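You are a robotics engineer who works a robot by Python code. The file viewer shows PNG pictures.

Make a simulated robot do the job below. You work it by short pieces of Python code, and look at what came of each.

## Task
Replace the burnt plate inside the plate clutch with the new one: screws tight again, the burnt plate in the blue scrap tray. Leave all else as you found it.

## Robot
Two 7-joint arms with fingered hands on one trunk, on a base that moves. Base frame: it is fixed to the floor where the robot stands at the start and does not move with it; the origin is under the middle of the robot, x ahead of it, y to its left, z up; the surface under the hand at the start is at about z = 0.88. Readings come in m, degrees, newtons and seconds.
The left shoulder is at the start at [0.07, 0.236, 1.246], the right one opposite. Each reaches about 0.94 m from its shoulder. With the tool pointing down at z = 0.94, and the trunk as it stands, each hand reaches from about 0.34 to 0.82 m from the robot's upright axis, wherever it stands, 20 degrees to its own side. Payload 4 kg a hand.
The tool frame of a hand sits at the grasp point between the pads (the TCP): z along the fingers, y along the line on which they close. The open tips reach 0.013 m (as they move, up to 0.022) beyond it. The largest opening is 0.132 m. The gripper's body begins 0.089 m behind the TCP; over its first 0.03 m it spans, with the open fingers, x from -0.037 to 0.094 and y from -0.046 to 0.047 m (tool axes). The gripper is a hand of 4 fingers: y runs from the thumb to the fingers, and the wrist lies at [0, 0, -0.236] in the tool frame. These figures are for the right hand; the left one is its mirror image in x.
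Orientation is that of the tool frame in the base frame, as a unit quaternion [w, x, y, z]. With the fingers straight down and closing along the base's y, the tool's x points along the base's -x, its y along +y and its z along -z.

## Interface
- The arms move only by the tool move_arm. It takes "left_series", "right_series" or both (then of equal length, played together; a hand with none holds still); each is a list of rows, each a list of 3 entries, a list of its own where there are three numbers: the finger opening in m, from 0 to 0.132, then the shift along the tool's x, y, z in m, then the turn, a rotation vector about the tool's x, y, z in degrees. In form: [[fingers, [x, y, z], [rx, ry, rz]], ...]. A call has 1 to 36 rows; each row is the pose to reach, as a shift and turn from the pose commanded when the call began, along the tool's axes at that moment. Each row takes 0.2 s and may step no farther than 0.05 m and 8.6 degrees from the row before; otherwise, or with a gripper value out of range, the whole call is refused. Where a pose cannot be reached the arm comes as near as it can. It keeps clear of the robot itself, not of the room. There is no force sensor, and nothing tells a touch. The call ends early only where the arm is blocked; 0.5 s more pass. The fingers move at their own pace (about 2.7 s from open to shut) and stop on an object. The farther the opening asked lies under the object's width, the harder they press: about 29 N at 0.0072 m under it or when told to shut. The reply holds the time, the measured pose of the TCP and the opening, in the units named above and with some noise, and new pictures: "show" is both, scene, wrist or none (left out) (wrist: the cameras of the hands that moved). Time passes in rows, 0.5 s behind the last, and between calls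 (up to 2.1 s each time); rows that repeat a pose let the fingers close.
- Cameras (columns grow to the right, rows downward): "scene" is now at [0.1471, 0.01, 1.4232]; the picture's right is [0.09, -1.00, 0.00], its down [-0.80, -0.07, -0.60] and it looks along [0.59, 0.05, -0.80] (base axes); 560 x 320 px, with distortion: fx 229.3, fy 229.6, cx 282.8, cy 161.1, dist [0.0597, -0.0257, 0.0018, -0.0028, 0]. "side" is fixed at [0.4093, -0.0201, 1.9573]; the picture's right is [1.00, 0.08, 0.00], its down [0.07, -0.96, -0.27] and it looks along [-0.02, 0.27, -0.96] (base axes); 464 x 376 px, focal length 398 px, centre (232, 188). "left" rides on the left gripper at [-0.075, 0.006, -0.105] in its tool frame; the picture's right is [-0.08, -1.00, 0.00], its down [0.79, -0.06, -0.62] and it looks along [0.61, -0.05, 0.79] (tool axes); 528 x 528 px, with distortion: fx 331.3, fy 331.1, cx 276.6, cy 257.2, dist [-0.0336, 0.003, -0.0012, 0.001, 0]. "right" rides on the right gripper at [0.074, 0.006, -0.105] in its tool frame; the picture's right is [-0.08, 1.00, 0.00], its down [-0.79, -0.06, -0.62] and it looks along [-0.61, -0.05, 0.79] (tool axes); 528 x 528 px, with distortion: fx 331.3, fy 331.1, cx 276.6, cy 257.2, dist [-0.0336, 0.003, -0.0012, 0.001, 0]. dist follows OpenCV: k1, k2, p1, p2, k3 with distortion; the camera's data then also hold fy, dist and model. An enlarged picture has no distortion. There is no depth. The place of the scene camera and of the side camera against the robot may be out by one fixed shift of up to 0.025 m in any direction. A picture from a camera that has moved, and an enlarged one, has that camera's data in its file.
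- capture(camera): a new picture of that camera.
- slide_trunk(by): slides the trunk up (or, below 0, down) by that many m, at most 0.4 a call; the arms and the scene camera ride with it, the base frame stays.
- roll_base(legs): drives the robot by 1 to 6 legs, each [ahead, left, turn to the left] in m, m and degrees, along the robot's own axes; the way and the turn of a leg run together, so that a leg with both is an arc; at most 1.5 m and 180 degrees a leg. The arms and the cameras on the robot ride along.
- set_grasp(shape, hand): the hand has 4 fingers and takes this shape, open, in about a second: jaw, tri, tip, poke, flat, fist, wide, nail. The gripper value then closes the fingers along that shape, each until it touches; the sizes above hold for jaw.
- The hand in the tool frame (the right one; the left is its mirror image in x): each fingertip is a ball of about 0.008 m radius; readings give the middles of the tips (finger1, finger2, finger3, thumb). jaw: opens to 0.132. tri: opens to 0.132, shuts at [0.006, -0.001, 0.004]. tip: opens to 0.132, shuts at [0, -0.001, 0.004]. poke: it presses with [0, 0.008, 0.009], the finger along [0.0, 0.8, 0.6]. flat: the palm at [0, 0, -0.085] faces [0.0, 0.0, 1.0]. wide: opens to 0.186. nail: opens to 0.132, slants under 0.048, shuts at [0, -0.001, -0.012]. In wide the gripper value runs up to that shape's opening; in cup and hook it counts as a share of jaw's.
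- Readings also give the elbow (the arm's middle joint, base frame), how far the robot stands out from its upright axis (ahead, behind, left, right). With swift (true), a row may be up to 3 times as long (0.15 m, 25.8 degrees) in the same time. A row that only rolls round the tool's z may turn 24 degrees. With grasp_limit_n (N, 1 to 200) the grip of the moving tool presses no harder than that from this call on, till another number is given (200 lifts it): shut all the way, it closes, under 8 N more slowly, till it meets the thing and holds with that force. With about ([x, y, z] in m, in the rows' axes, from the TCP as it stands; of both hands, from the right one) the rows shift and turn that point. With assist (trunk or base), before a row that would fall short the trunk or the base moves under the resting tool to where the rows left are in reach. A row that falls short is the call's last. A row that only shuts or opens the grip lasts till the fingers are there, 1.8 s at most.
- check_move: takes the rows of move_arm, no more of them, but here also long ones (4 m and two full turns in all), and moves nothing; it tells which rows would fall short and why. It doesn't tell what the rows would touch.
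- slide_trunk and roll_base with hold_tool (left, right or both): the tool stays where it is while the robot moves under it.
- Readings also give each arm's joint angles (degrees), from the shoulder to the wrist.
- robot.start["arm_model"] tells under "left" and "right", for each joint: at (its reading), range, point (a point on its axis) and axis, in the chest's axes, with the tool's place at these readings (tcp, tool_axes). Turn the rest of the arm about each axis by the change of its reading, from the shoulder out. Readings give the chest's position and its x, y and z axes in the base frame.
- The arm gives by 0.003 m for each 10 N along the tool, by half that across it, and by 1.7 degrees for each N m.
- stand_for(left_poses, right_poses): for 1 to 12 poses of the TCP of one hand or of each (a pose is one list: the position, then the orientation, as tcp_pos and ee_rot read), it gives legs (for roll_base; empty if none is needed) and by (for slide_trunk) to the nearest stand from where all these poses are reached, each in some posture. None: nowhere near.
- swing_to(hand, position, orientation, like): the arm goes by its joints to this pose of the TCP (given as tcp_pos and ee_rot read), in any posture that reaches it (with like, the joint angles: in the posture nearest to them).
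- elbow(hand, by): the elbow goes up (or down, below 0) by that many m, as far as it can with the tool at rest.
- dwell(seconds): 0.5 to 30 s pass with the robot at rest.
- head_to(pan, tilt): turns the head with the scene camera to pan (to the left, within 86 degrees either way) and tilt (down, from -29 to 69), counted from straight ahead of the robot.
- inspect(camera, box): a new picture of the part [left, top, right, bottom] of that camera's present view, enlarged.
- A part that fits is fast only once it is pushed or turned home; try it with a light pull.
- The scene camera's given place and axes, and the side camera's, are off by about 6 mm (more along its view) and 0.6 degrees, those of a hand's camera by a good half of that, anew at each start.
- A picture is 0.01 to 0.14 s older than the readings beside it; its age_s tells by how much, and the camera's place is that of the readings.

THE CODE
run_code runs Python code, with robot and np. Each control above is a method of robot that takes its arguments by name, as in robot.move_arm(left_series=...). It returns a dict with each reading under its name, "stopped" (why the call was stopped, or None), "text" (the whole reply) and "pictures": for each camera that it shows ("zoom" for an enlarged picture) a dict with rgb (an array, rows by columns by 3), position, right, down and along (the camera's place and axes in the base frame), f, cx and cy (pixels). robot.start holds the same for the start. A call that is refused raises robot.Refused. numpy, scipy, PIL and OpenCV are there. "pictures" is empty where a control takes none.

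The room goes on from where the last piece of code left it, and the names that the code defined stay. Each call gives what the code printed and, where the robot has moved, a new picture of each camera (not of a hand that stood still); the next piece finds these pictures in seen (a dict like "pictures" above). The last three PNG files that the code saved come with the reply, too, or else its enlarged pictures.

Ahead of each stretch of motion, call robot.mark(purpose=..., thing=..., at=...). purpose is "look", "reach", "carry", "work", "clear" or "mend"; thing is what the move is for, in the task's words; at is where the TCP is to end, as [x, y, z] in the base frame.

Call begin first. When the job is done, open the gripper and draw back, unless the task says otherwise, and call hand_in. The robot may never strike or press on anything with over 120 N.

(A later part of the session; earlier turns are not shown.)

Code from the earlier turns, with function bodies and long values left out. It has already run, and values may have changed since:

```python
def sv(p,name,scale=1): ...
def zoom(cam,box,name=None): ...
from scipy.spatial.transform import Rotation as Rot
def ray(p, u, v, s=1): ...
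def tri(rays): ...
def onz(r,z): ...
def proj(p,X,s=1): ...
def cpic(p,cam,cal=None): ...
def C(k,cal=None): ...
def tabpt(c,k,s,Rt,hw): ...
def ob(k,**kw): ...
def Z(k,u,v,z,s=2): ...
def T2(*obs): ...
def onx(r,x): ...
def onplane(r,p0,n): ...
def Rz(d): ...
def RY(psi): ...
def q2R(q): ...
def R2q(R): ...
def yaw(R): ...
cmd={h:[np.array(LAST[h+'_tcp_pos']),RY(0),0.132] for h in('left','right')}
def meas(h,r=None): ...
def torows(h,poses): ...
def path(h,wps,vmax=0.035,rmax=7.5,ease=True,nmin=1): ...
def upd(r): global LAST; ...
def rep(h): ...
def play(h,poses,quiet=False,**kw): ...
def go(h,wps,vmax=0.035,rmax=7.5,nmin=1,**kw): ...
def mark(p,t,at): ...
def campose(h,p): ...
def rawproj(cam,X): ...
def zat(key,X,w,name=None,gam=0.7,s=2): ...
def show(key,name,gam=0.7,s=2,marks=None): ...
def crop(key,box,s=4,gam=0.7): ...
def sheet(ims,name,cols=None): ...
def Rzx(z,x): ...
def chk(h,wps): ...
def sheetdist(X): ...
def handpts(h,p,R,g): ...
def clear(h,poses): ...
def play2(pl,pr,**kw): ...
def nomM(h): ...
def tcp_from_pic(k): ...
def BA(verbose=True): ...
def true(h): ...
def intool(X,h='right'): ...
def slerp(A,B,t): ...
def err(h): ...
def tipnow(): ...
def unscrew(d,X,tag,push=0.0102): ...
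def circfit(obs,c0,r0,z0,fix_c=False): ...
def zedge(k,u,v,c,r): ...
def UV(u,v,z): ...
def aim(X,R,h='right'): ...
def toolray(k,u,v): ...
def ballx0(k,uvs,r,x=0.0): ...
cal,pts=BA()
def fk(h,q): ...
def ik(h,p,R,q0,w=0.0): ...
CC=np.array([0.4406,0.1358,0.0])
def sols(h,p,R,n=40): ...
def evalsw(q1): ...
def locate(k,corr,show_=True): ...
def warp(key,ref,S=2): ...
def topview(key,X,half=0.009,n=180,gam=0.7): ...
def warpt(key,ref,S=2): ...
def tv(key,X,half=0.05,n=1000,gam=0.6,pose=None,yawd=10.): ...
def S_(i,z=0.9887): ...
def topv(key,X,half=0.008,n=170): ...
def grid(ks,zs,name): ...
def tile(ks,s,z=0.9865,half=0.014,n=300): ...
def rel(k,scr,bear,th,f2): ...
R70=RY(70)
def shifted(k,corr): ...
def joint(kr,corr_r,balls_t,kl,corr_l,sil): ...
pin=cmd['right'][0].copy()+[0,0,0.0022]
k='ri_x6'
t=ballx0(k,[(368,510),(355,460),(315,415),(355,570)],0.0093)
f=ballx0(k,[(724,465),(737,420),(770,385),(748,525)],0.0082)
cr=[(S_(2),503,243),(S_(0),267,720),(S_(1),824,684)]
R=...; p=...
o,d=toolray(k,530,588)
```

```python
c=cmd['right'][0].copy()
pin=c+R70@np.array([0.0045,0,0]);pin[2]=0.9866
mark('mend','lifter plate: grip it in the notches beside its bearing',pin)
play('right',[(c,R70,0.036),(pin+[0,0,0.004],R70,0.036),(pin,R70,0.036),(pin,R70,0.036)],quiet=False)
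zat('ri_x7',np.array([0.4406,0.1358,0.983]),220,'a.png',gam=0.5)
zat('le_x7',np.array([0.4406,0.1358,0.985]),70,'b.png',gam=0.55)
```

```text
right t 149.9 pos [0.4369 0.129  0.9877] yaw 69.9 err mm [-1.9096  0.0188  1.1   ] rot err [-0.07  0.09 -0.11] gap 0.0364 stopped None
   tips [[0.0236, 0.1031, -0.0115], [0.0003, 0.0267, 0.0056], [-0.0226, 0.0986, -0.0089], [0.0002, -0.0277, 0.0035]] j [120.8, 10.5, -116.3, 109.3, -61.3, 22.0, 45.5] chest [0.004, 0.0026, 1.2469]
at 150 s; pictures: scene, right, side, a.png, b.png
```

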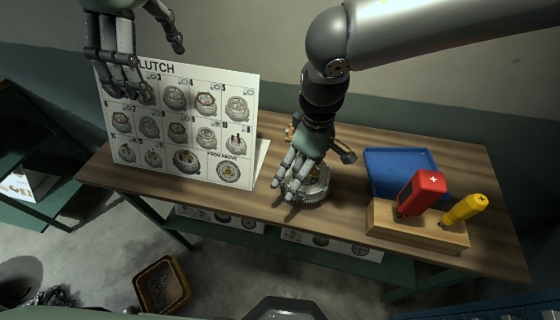

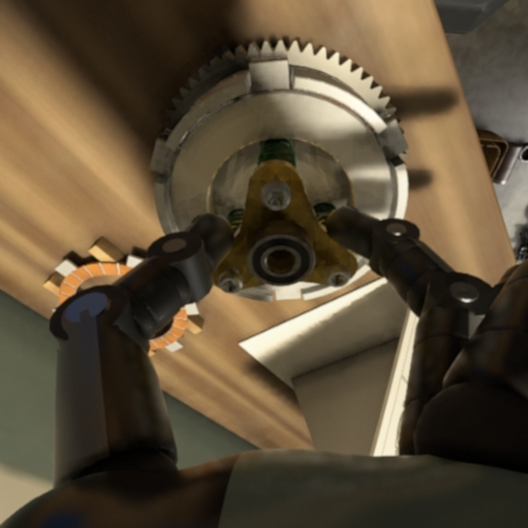

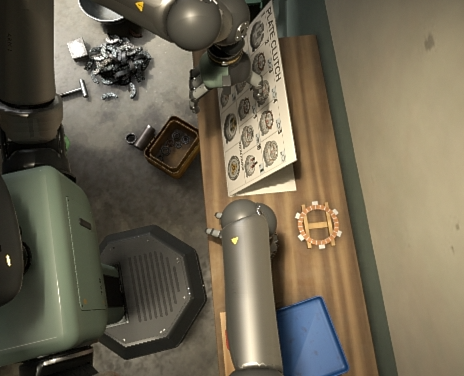

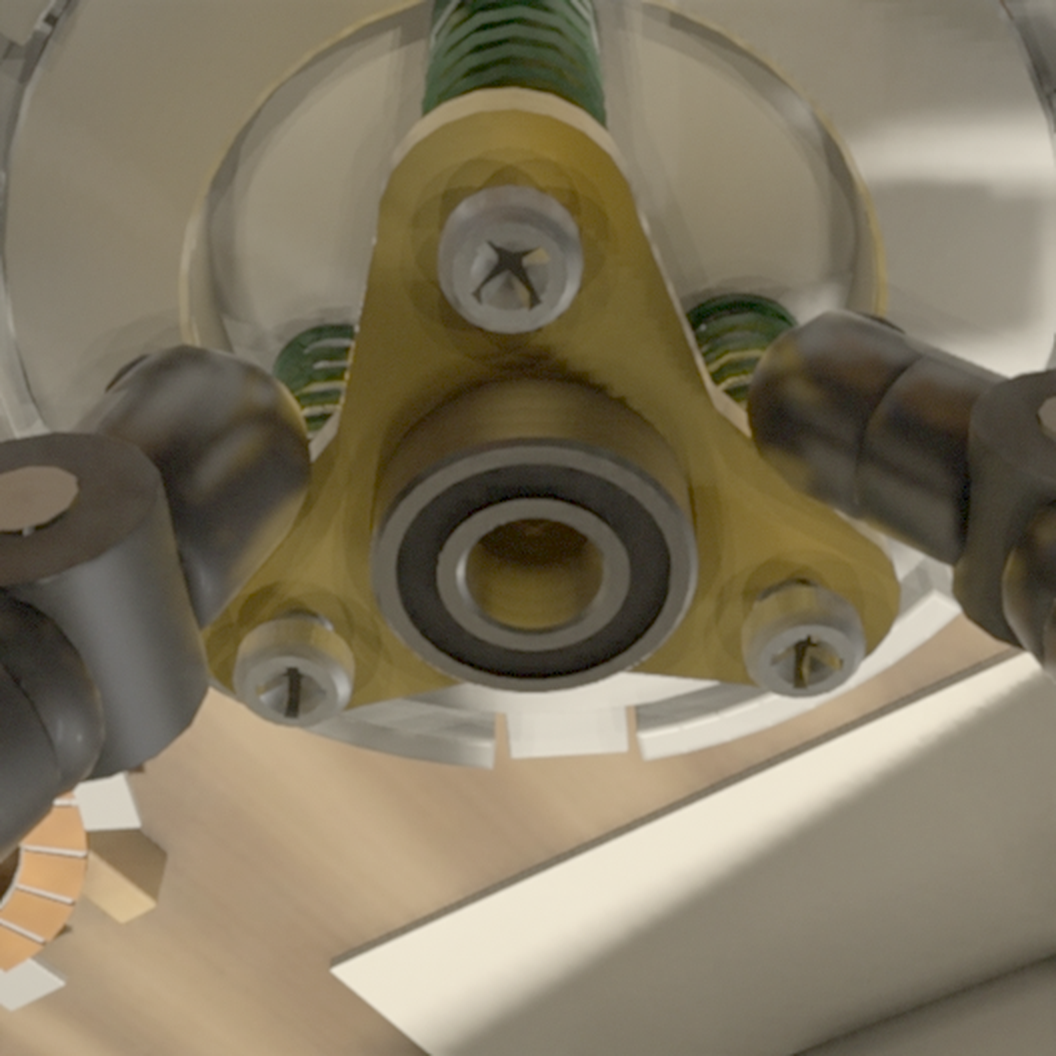

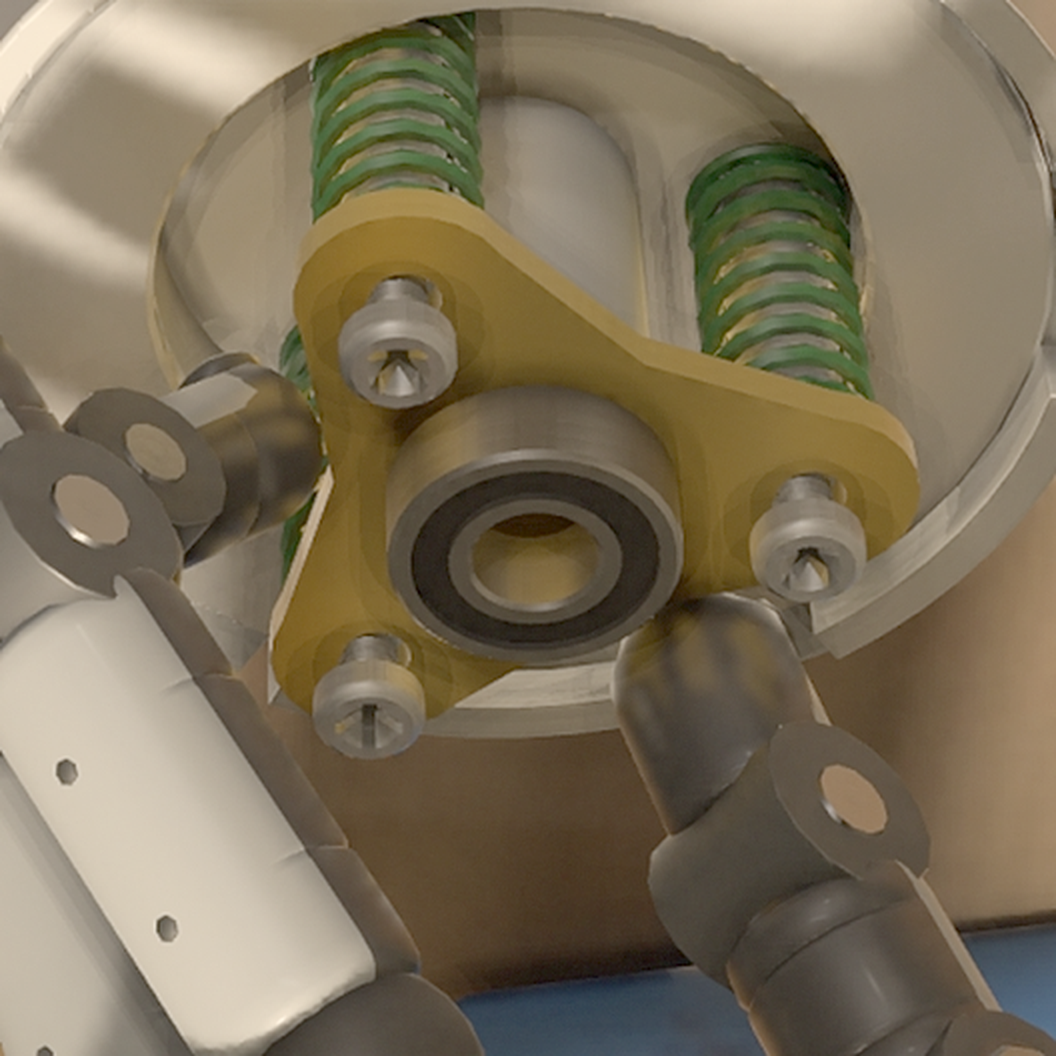

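```python
k='ri_x7'
t=ballx0(k,[(311,455),(298,408),(262,368),(298,505)],0.0093);f=ballx0(k,[(748,405),(760,365),(790,333),(770,460)],0.0082);print(t,f)
cr=[(S_(2),510,266),(S_(0),293,690),(S_(1),803,660)]
print(locate(k,cr)[0])
p,R=joint(k,cr,{'t':(np.array([0,*t]),0.0093),'f':(np.array([0,*f]),0.0082)},'le_x7',[(S_(1),399,370),(S_(0),809,565),(S_(2),369,724)],{'t':[(613,685),(620,648),(622,722),(805,665)],'f':[(323,440),(313,403),(285,374),(310,492)]})
print(p,'centre in tool',R.T@(np.array([*CC[:2],0.9893])-p), cmd['right'][0])
o,d=toolray(k,534,571);print('bearing in tool',o+d*((p[2]-0.9893)-o[2])/d[2])
for uv in((341,420),(713,400)):
    o,d=toolray(k,*uv);print('waist',o+d*((p[2]-0.9793)-o[2])/d[2])
```

```text
[-0.0278  0.0035] [0.0272 0.0051]
locate: shift mm [0.8769 0.626  0.6215] yaw 0.01 res [-0.3  3.7 -3.4 -2.8  3.7 -1.8]
[0.4377 0.1275 0.9873]
  far cam res [-0.  -1.  -0.2  0.2  0.2  0.8]
  joint shift [1.1 1.  0.1] 0.04 res [-0.2  2.2 -4.6 -2.1  5.  -1.1  0.5 -0.7  0.8  2.1 -0.5  0.7  0.4 -1. ]
[0.4379 0.1279 0.9868] centre in tool [-0.0084  0.0002 -0.0025] [0.4388 0.129  0.9866]
bearing in tool [-0.0096 -0.0001 -0.0025]
waist [ 0.0003 -0.016   0.0075]
waist [-0.      0.016   0.0075]
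at 150 s; pictures: none, as the robot has not moved
```

```python
pin=cmd['right'][0]+R70@np.array([0.002,0.0004,0.001])
play('right',[(pin,R70,0.036),(pin,R70,0.036),(pin,R70,0.010),(pin,R70,0.010),(pin,R70,0.010),(pin,R70,0.010)],grasp_limit_n=12)
zat('ri_x8',np.array([0.4406,0.1358,0.983]),220,'a.png',gam=0.5)
zat('le_x8',np.array([0.4406,0.1358,0.985]),70,'b.png',gam=0.55)
```

```text
right t 152.2 pos [0.4368 0.1259 0.9869] yaw 69.9 err mm [-0.9497 -1.3386  1.3   ] rot err [-0.09 -0.07 -0.11] gap 0.0269 stopped None
   tips [[0.0232, 0.0917, -0.003], [0.0003, 0.0196, 0.0053], [-0.023, 0.09, -0.0036], [-0.0003, -0.0216, 0.0026]] j [120.9, 10.8, -116.2, 109.8, -61.4, 21.9, 45.7] chest [0.0023, 0.0013, 1.2462]
at 152 s; pictures: scene, right, side, a.png, b.png
```

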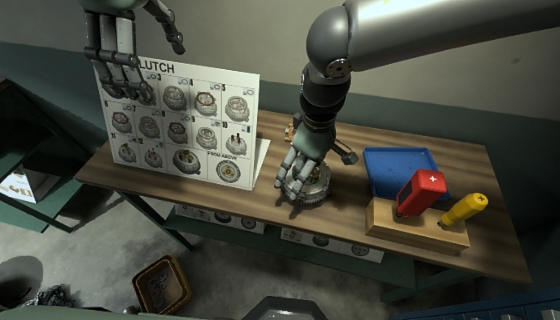

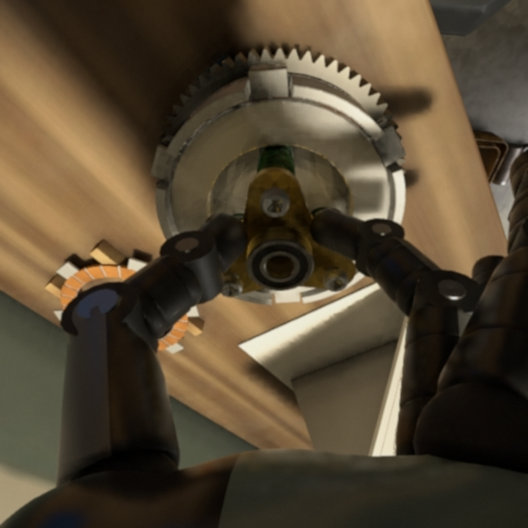

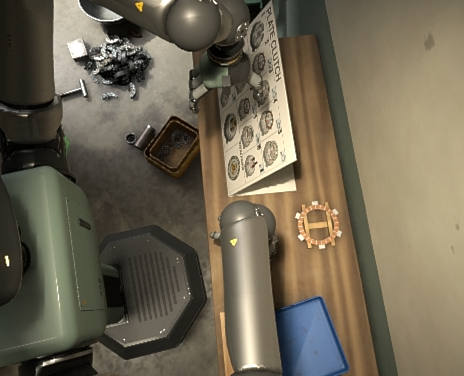

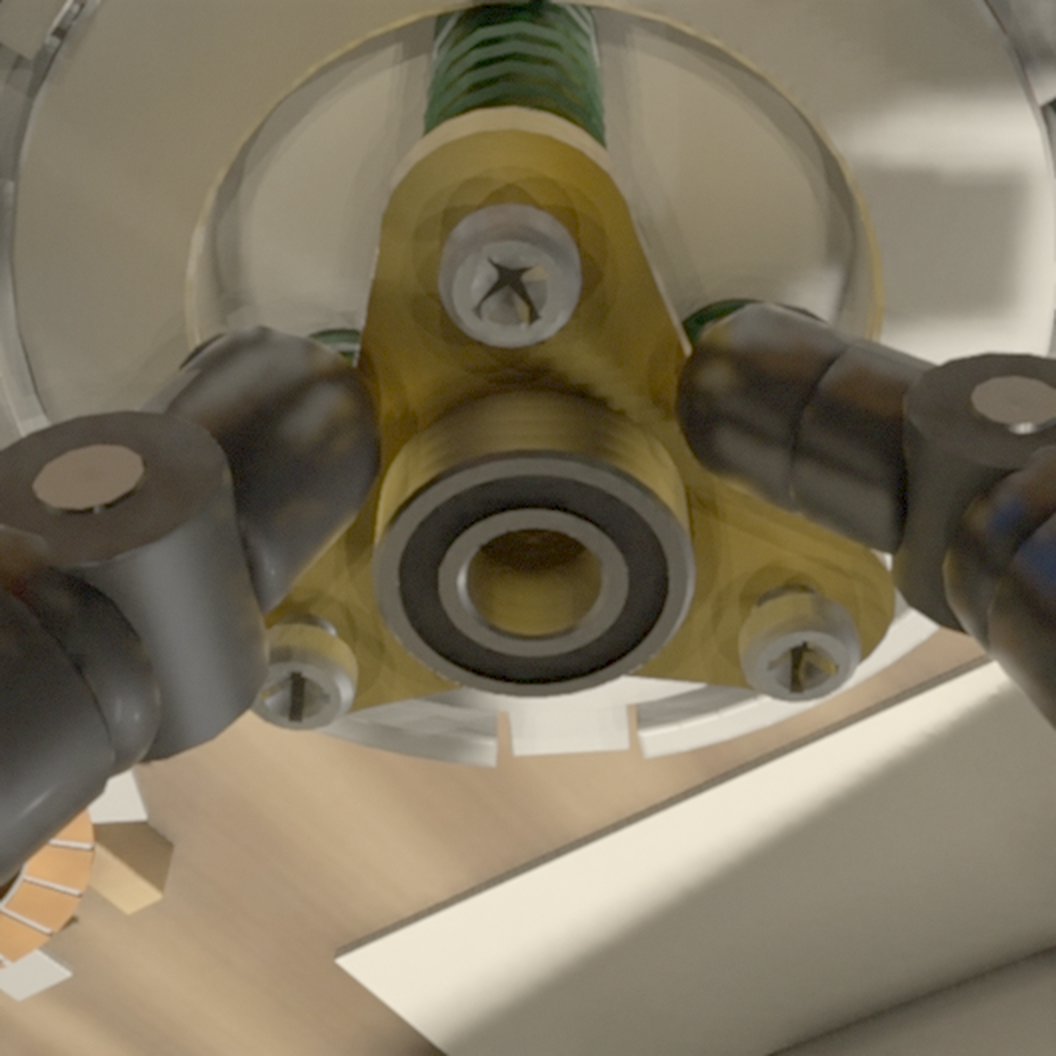

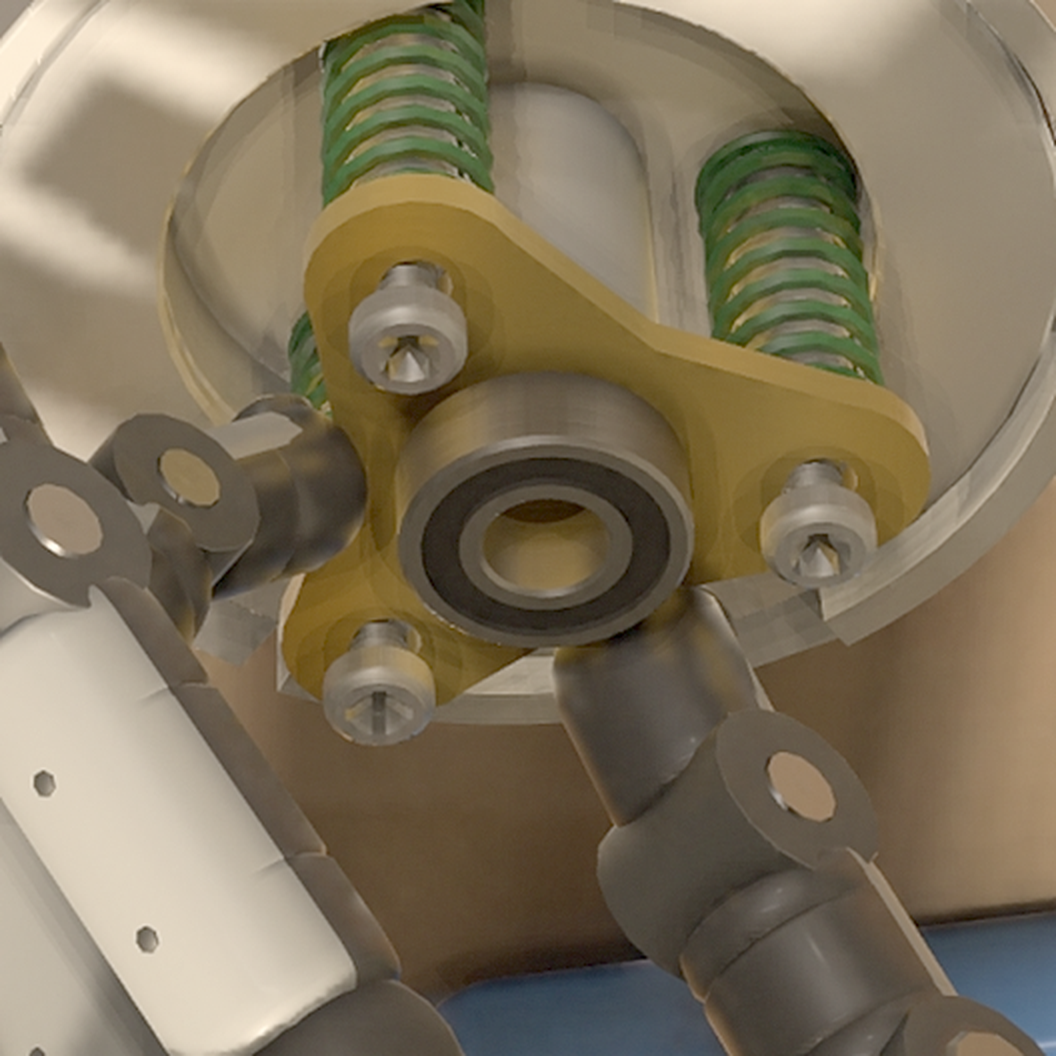

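```python
c=cmd['right'][0].copy()
LIFT_PICK=[c.copy(),R70.copy()]
mark('carry','lifter plate with its three screws',UV(0.235,-0.19,0.893))
play('right',[(c+[0,0,z],R70,0.010) for z in (0.002,0.004,0.006,0.008,0.011)])
zat('ri_x9',np.array([0.4406,0.1358,0.99]),220,'a.png',gam=0.5)
zat('le_x9',np.array([0.4406,0.1358,0.988]),80,'b.png',gam=0.55)
```

```text
right t 153.7 pos [0.4344 0.1252 0.9963] yaw 69.9 err mm [-3.3497 -2.0386 -0.3   ] rot err [-0.23  0.12 -0.11] gap 0.0203 stopped None
   tips [[0.0229, 0.0854, 0.0002], [-0.0001, 0.0147, 0.004], [-0.0228, 0.086, 0.0003], [-0.0005, -0.0171, 0.0021]] j [121.6, 11.1, -115.6, 109.9, -61.9, 22.9, 45.6] chest [0.0023, 0.0012, 1.2462]
at 154 s; pictures: scene, right, side, a.png, b.png
```

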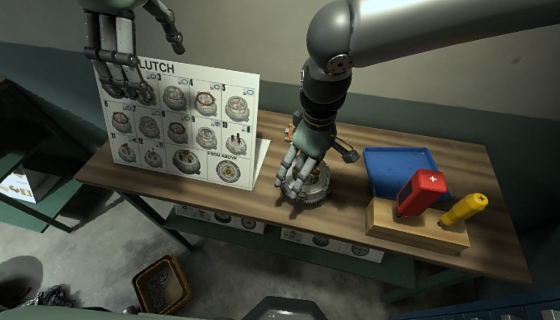

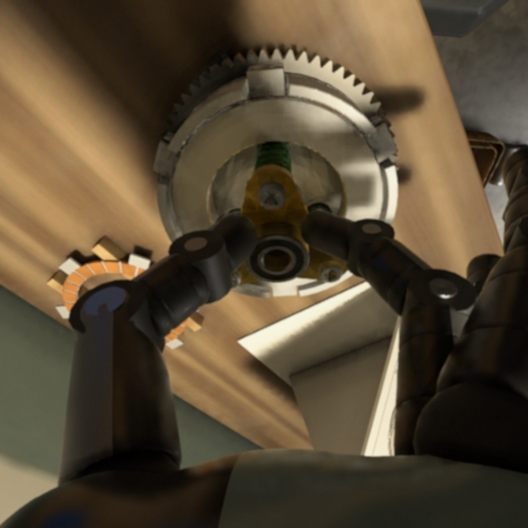

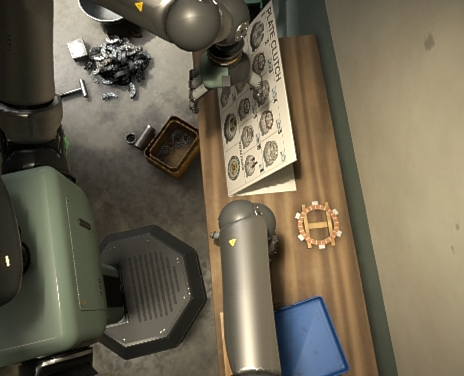

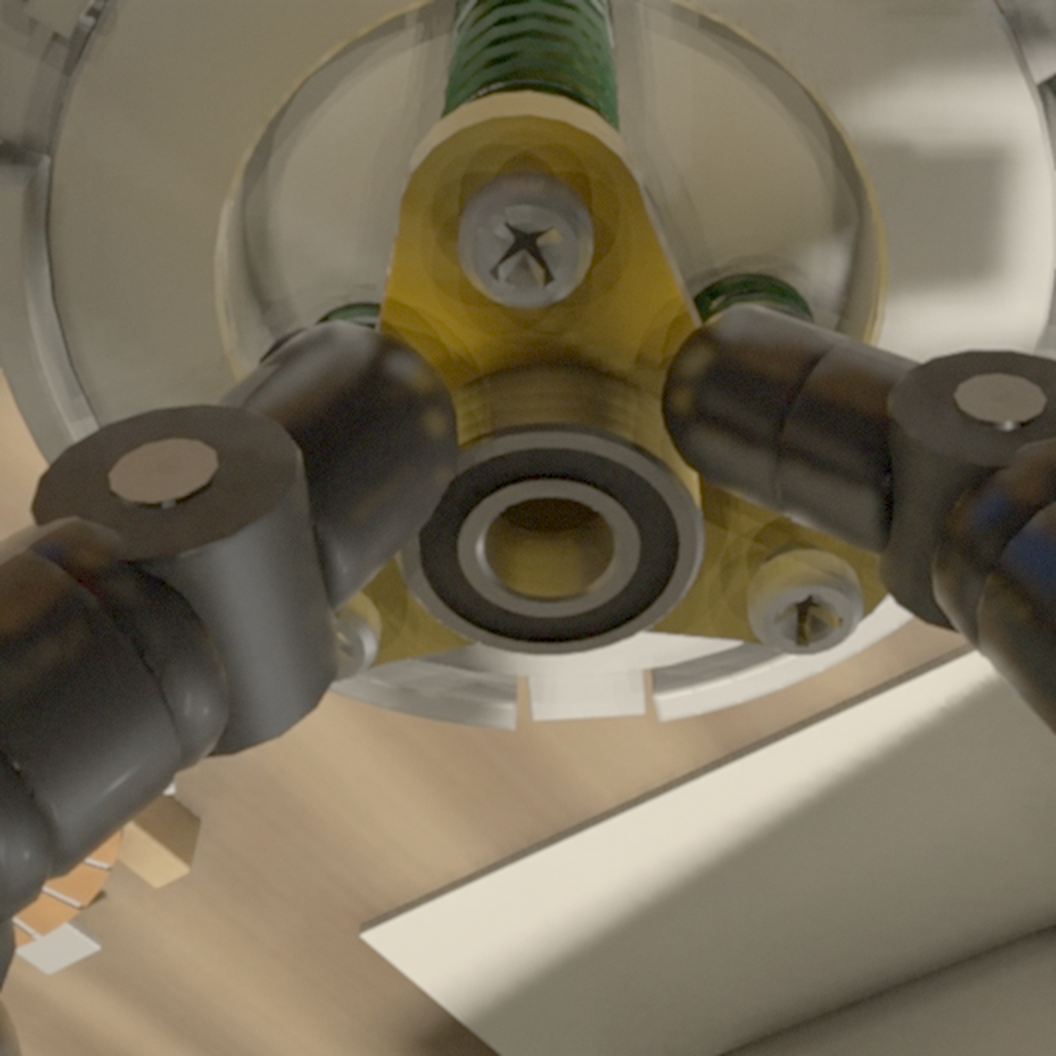

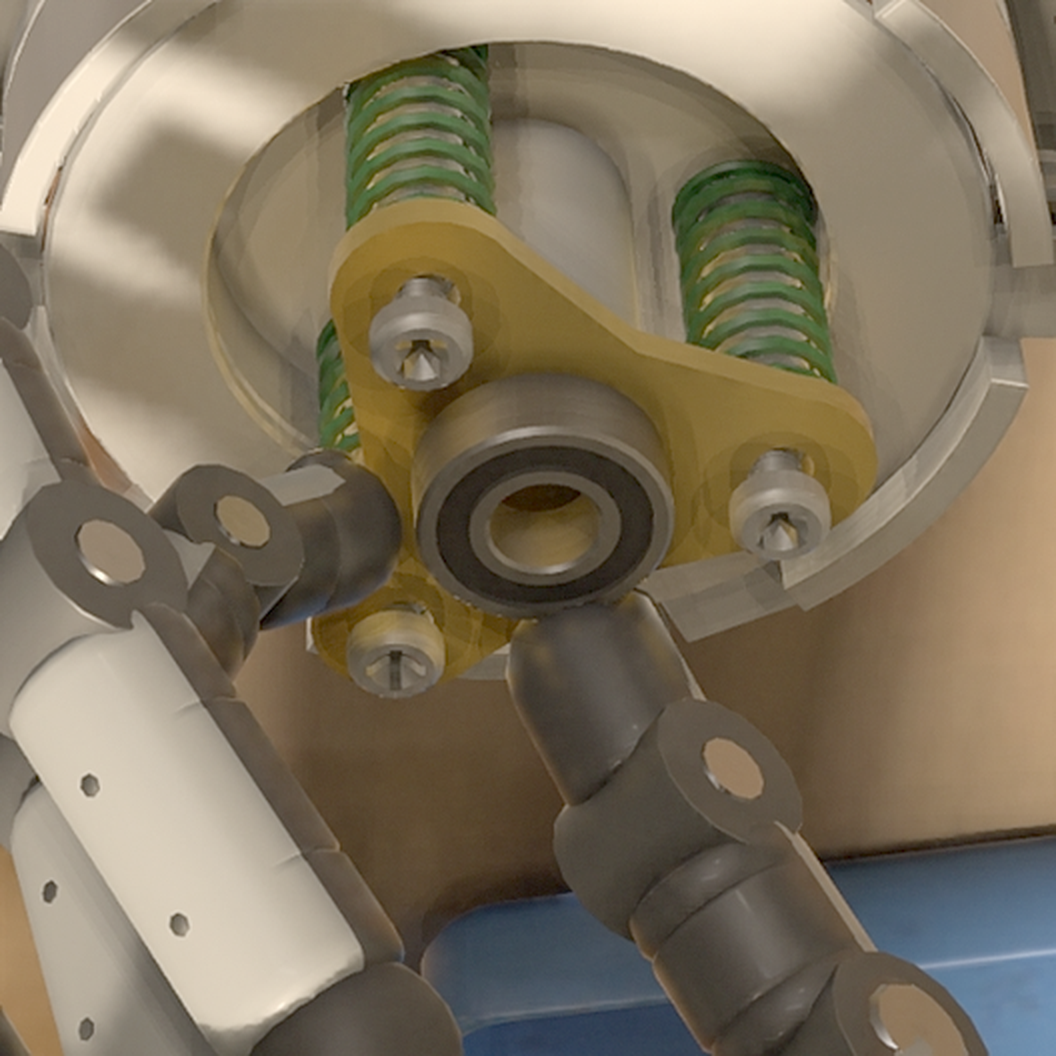

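```python
Rx=lambda a:Rot.from_euler('x',a,degrees=True).as_matrix()
RP=RY(40)@Rx(-6);print(RP[:,1])
ERRn=np.array([-0.0014,-0.0014,0.0004])
yh=RY(40)[:,1]
g3=np.array([*CC[:2],0.9802])-0.0063*yh-ERRn
print(g3)
mark('mend','lifter plate: grip it at its three notches',g3)
c=cmd['right'][0].copy()
play('right',[(c,R70,0.034)],grasp_limit_n=200,quiet=True)
go('right',[(c+[0,0,0.014],R70,0.06),(g3+[0,0,0.034],RP,0.10)],vmax=0.015,rmax=8,quiet=True)
r=robot.set_grasp(shape='jaw',hand='right');cmd['right'][2]=0.132;upd(r)
play('right',[(g3+[0,0,z],RP,g) for z,g in((0.030,0.12),(0.025,0.108),(0.020,0.098),(0.017,0.096),(0.016,0.096))])
zat('ri_y1',np.array([0.4406,0.1358,0.983]),330,'a.png',gam=0.55)
zat('le_y1',np.array([0.4406,0.1358,0.988]),130,'b.png',gam=0.55)
```

```text
[-0.6393  0.7618  0.1045]
[0.446  0.1324 0.9798]
right t 158.9 pos [0.4431 0.1326 0.9964] yaw 39.9 err mm [-2.9496  0.2261  0.6   ] rot err [ 0.16 -0.17 -0.09] gap 0.0968 stopped None
   tips [[0.0234, 0.0558, 0.0054], [0.0004, 0.0548, 0.0055], [-0.0229, 0.0548, 0.0054], [0.0, -0.059, 0.0037]] j [117.0, 16.5, -112.1, 108.5, -62.5, 21.9, 71.1] chest [0.0044, 0.002, 1.2476]
at 159 s; pictures: scene, right, side, a.png, b.png
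```

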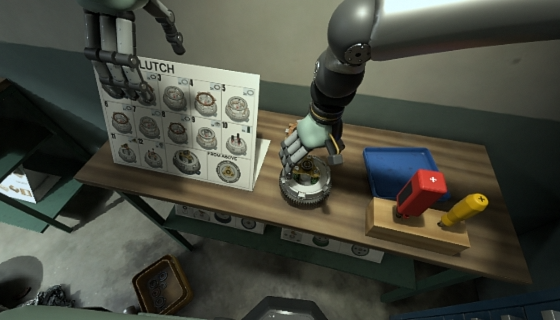

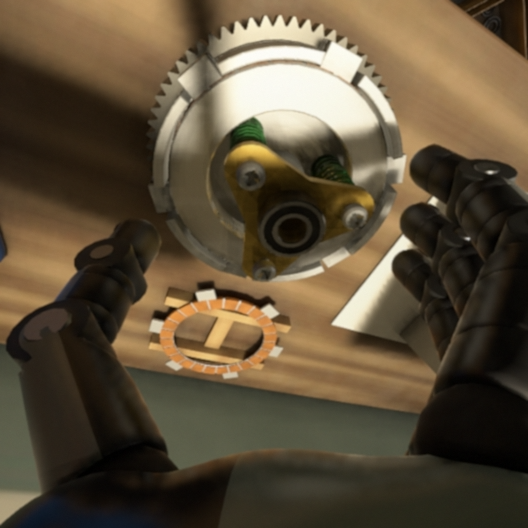

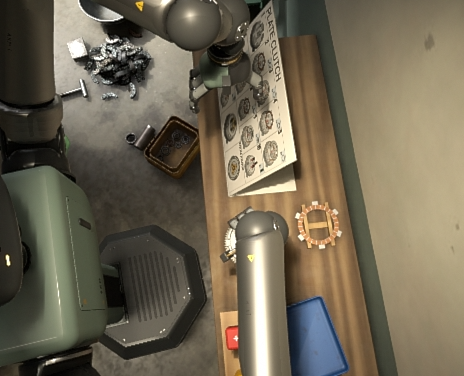

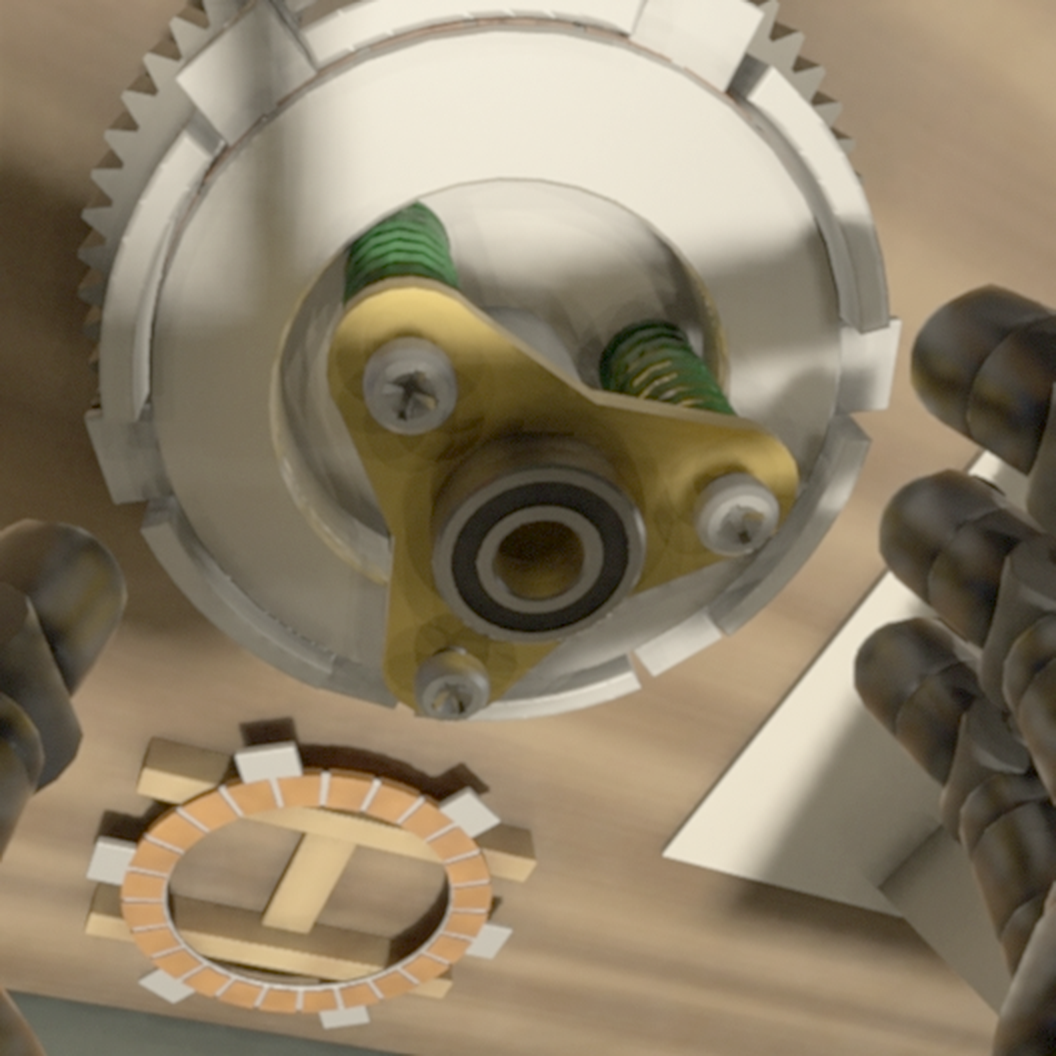

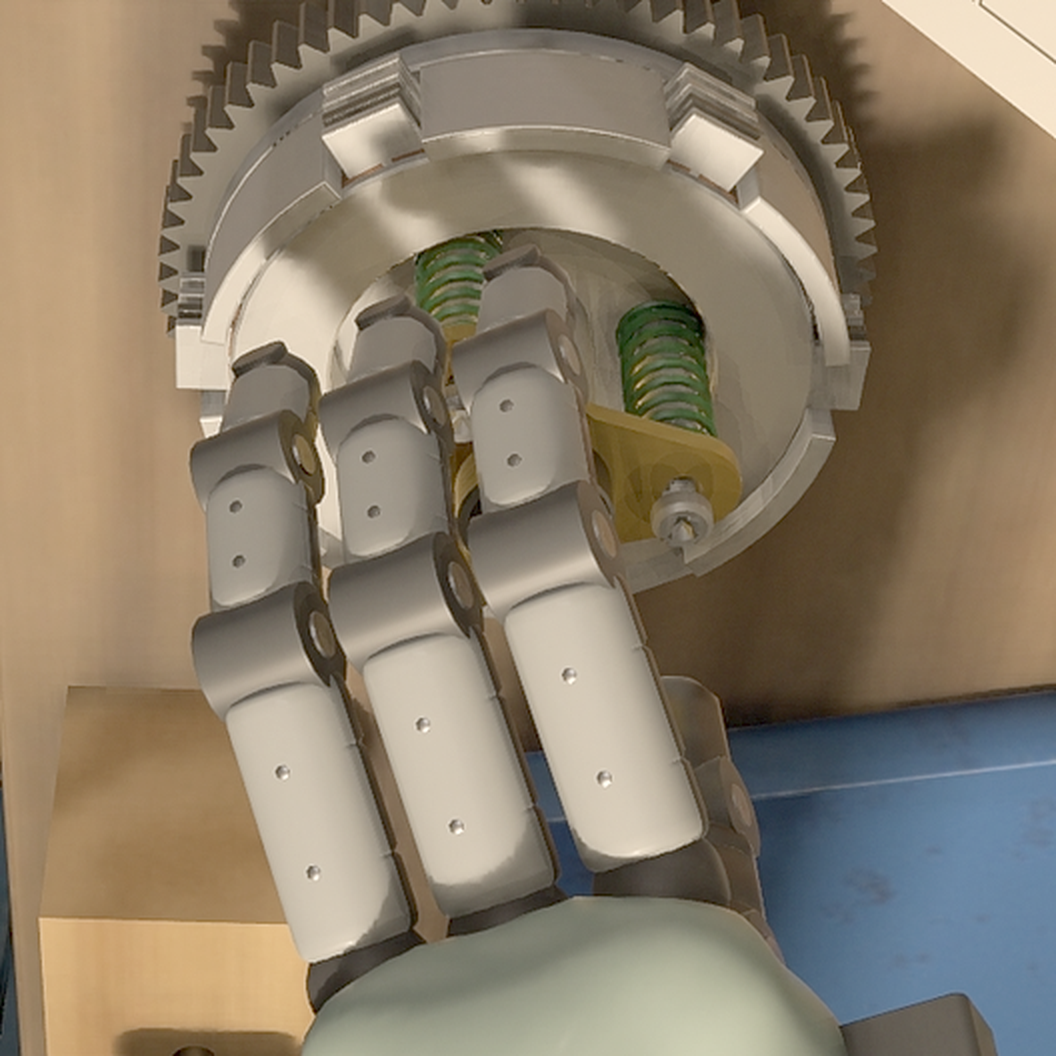

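```python
k='ri_y1'
print({n:np.round(proj(C(k),X,2)).tolist() for n,X in pts.items() if n[0]=='T'})
```

```text
{'T0p': [393.0, 711.0], 'T0m': [319.0, 690.0], 'T1p': [720.0, 639.0], 'T1m': [652.0, 678.0], 'T2p': [899.0, 322.0], 'T2m': [885.0, 411.0], 'T3p': [665.0, -42.0], 'T3m': [762.0, 16.0], 'T4p': [171.0, 81.0], 'T4m': [260.0, 1.0], 'T5p': [113.0, 505.0], 'T5m': [83.0, 420.0]}
at 159 s; pictures: none, as the robot has not moved
```

```python
cr=[(S_(2),410,392),(S_(0),453,695),(S_(1),741,523),(pts['T2p'],901,321),(pts['T2m'],888,409),(pts['T4p'],176,78),(pts['T5p'],114,503),(pts['T5m'],86,415),(pts['T1p'],721,637),(pts['T1m'],652,676)]
p,R=locate(k,cr);print(p,cmd['right'][0])
def onz(k,u,v,z,pose):
    o,d=toolray(k,u,v);o=pose[0]+pose[1]@o;d=pose[1]@d;return o+d*(z-o[2])/d[2]
Lc=onz(k,540,556,0.9893,(p,R));print('bearing',Lc,(Lc-CC)[:2]*1000)
RH=RY(40)
print('in level tool axes',RH.T@(Lc-p))
for uv in((595,404),(393,535)): print('waist',RH.T@(onz(k,*uv,0.9795,(p,R))-p))
```

```text
locate: shift mm [ 0.53   -0.1165  0.4238] yaw 0.11 res [ 2.2  2.4 -0.8  1.6 -1.3  1.7  0.1 -1.2 -1.5 -0.9 -0.8 -1.8  1.3 -2.2 -0.3  0.6 -0.1 -0.6  1.2 -1. ]
[0.4436 0.1311 0.996 ] [0.446  0.1324 0.9958]
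bearing [0.441  0.1365 0.9893] [0.3556 0.6991]
in level tool axes [-0.0014  0.0058  0.0067]
waist [0.0144 0.0151 0.0165]
waist [-0.0016 -0.0132  0.0165]
at 159 s; pictures: none, as the robot has not moved
```

```python
c=cmd['right'][0].copy()
g3=c+RH@np.array([-0.0014,-0.0005,0]);g3[2]=0.9796
play('right',[(g3+[0,0,z],RP,0.096) for z in(0.010,0.004,0.001,0)])
zat('ri_y2',np.array([0.4406,0.1358,0.975]),400,'a.png',gam=0.55)
```

```text
right t 160.0 pos [0.4463 0.132  0.9795] yaw 39.9 err mm [-1.1434 -0.8908 -0.1   ] rot err [ 0.16 -0.17 -0.09] gap 0.0943 stopped None
   tips [[0.0234, 0.0558, 0.0054], [0.0004, 0.0548, 0.0055], [-0.0229, 0.0548, 0.0054], [0.0, -0.0577, 0.004]] j [115.2, 16.2, -113.0, 108.0, -61.8, 20.0, 70.6] chest [0.0044, 0.002, 1.2476]
at 160 s; pictures: scene, right, side, a.png
```

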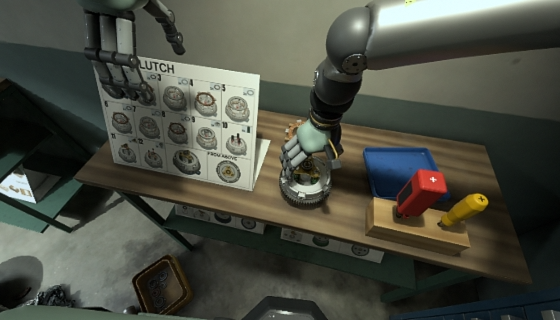

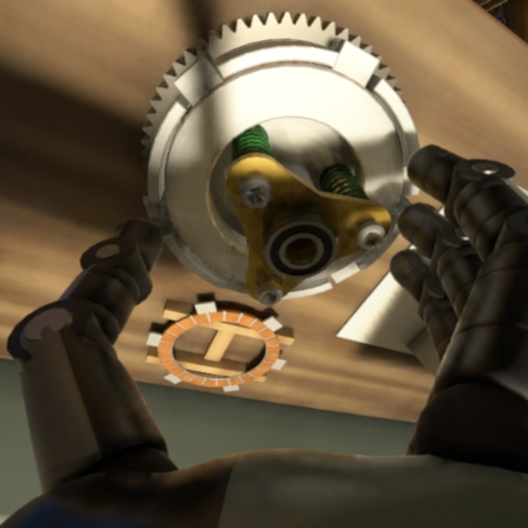

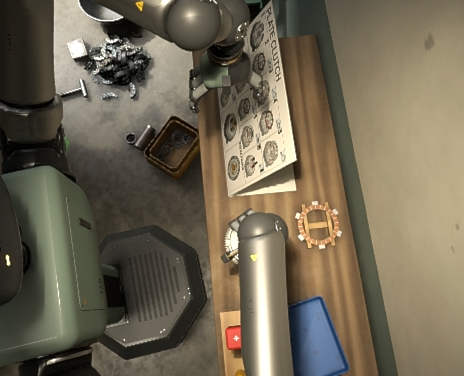

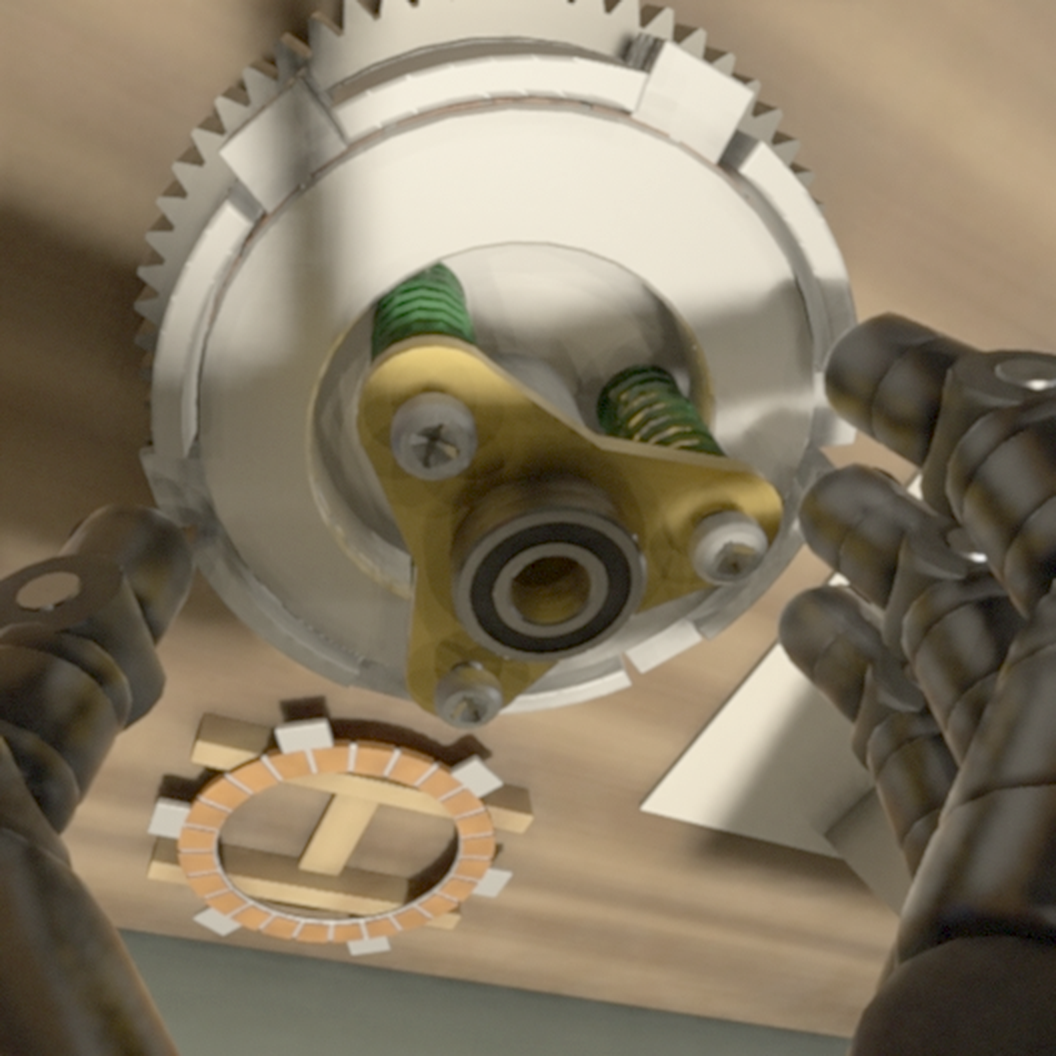

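```python
k='ri_y2'
cr=[(S_(2),433,444),(S_(0),467,706),(S_(1),733,560),(pts['T3p'],668,40),(pts['T3m'],755,93),(pts['T4p'],220,152),(pts['T4m'],298,76),(pts['T5m'],139,451),(pts['T1p'],703,639),(pts['T1m'],640,675),(pts['T2m'],855,443)]
p,R=locate(k,cr);print(p,cmd['right'][0])
Lc=onz(k,551,585,0.9893,(p,R));print('bearing',Lc,(Lc-CC)[:2]*1000)
print('in level tool axes',RH.T@(Lc-p))
```

```text
locate: shift mm [ 0.4155 -0.8082  0.2429] yaw 0.17 res [ 2.5  1.2  1.4  2.8 -1.  -1.3  0.5 -0.9  0.2 -0.7 -2.1 -2.4  0.9  1.6  0.3  0.9 -2.2  0.5  0.7 -2.5 -2.6  0.2]
[0.4454 0.1311 0.9795] [0.4474 0.1329 0.9796]
bearing [0.4406 0.1363 0.9893] [-0.0437  0.5267]
in level tool axes [ 0.0004  0.0071 -0.0098]
at 160 s; pictures: none, as the robot has not moved
```

```python
c=cmd['right'][0].copy()
play('right',[(c,RP,0.010)]*4,grasp_limit_n=10)
zat('ri_y3',np.array([0.4406,0.1358,0.978]),300,'a.png',gam=0.55)
zat('le_y3',np.array([0.4406,0.1358,0.98]),110,'b.png',gam=0.55)
zat('sc_y3',np.array([0.4406,0.1358,0.975]),70,'c.png',gam=0.55)
```

```text
right t 162.8 pos [0.445  0.1334 0.9792] yaw 40.0 err mm [-2.4434  0.5092 -0.4   ] rot err [ 0.16 -0.17 -0.06] gap 0.0304 stopped None
   tips [[0.0223, 0.0132, 0.0053], [0.0002, 0.0466, 0.0049], [-0.0226, 0.0139, 0.005], [0.0002, -0.0198, 0.0018]] j [115.1, 16.2, -113.0, 108.0, -61.7, 19.9, 70.6] chest [0.004, 0.0024, 1.2476]
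at 163 s; pictures: scene, right, side, a.png, b.png, c.png
```

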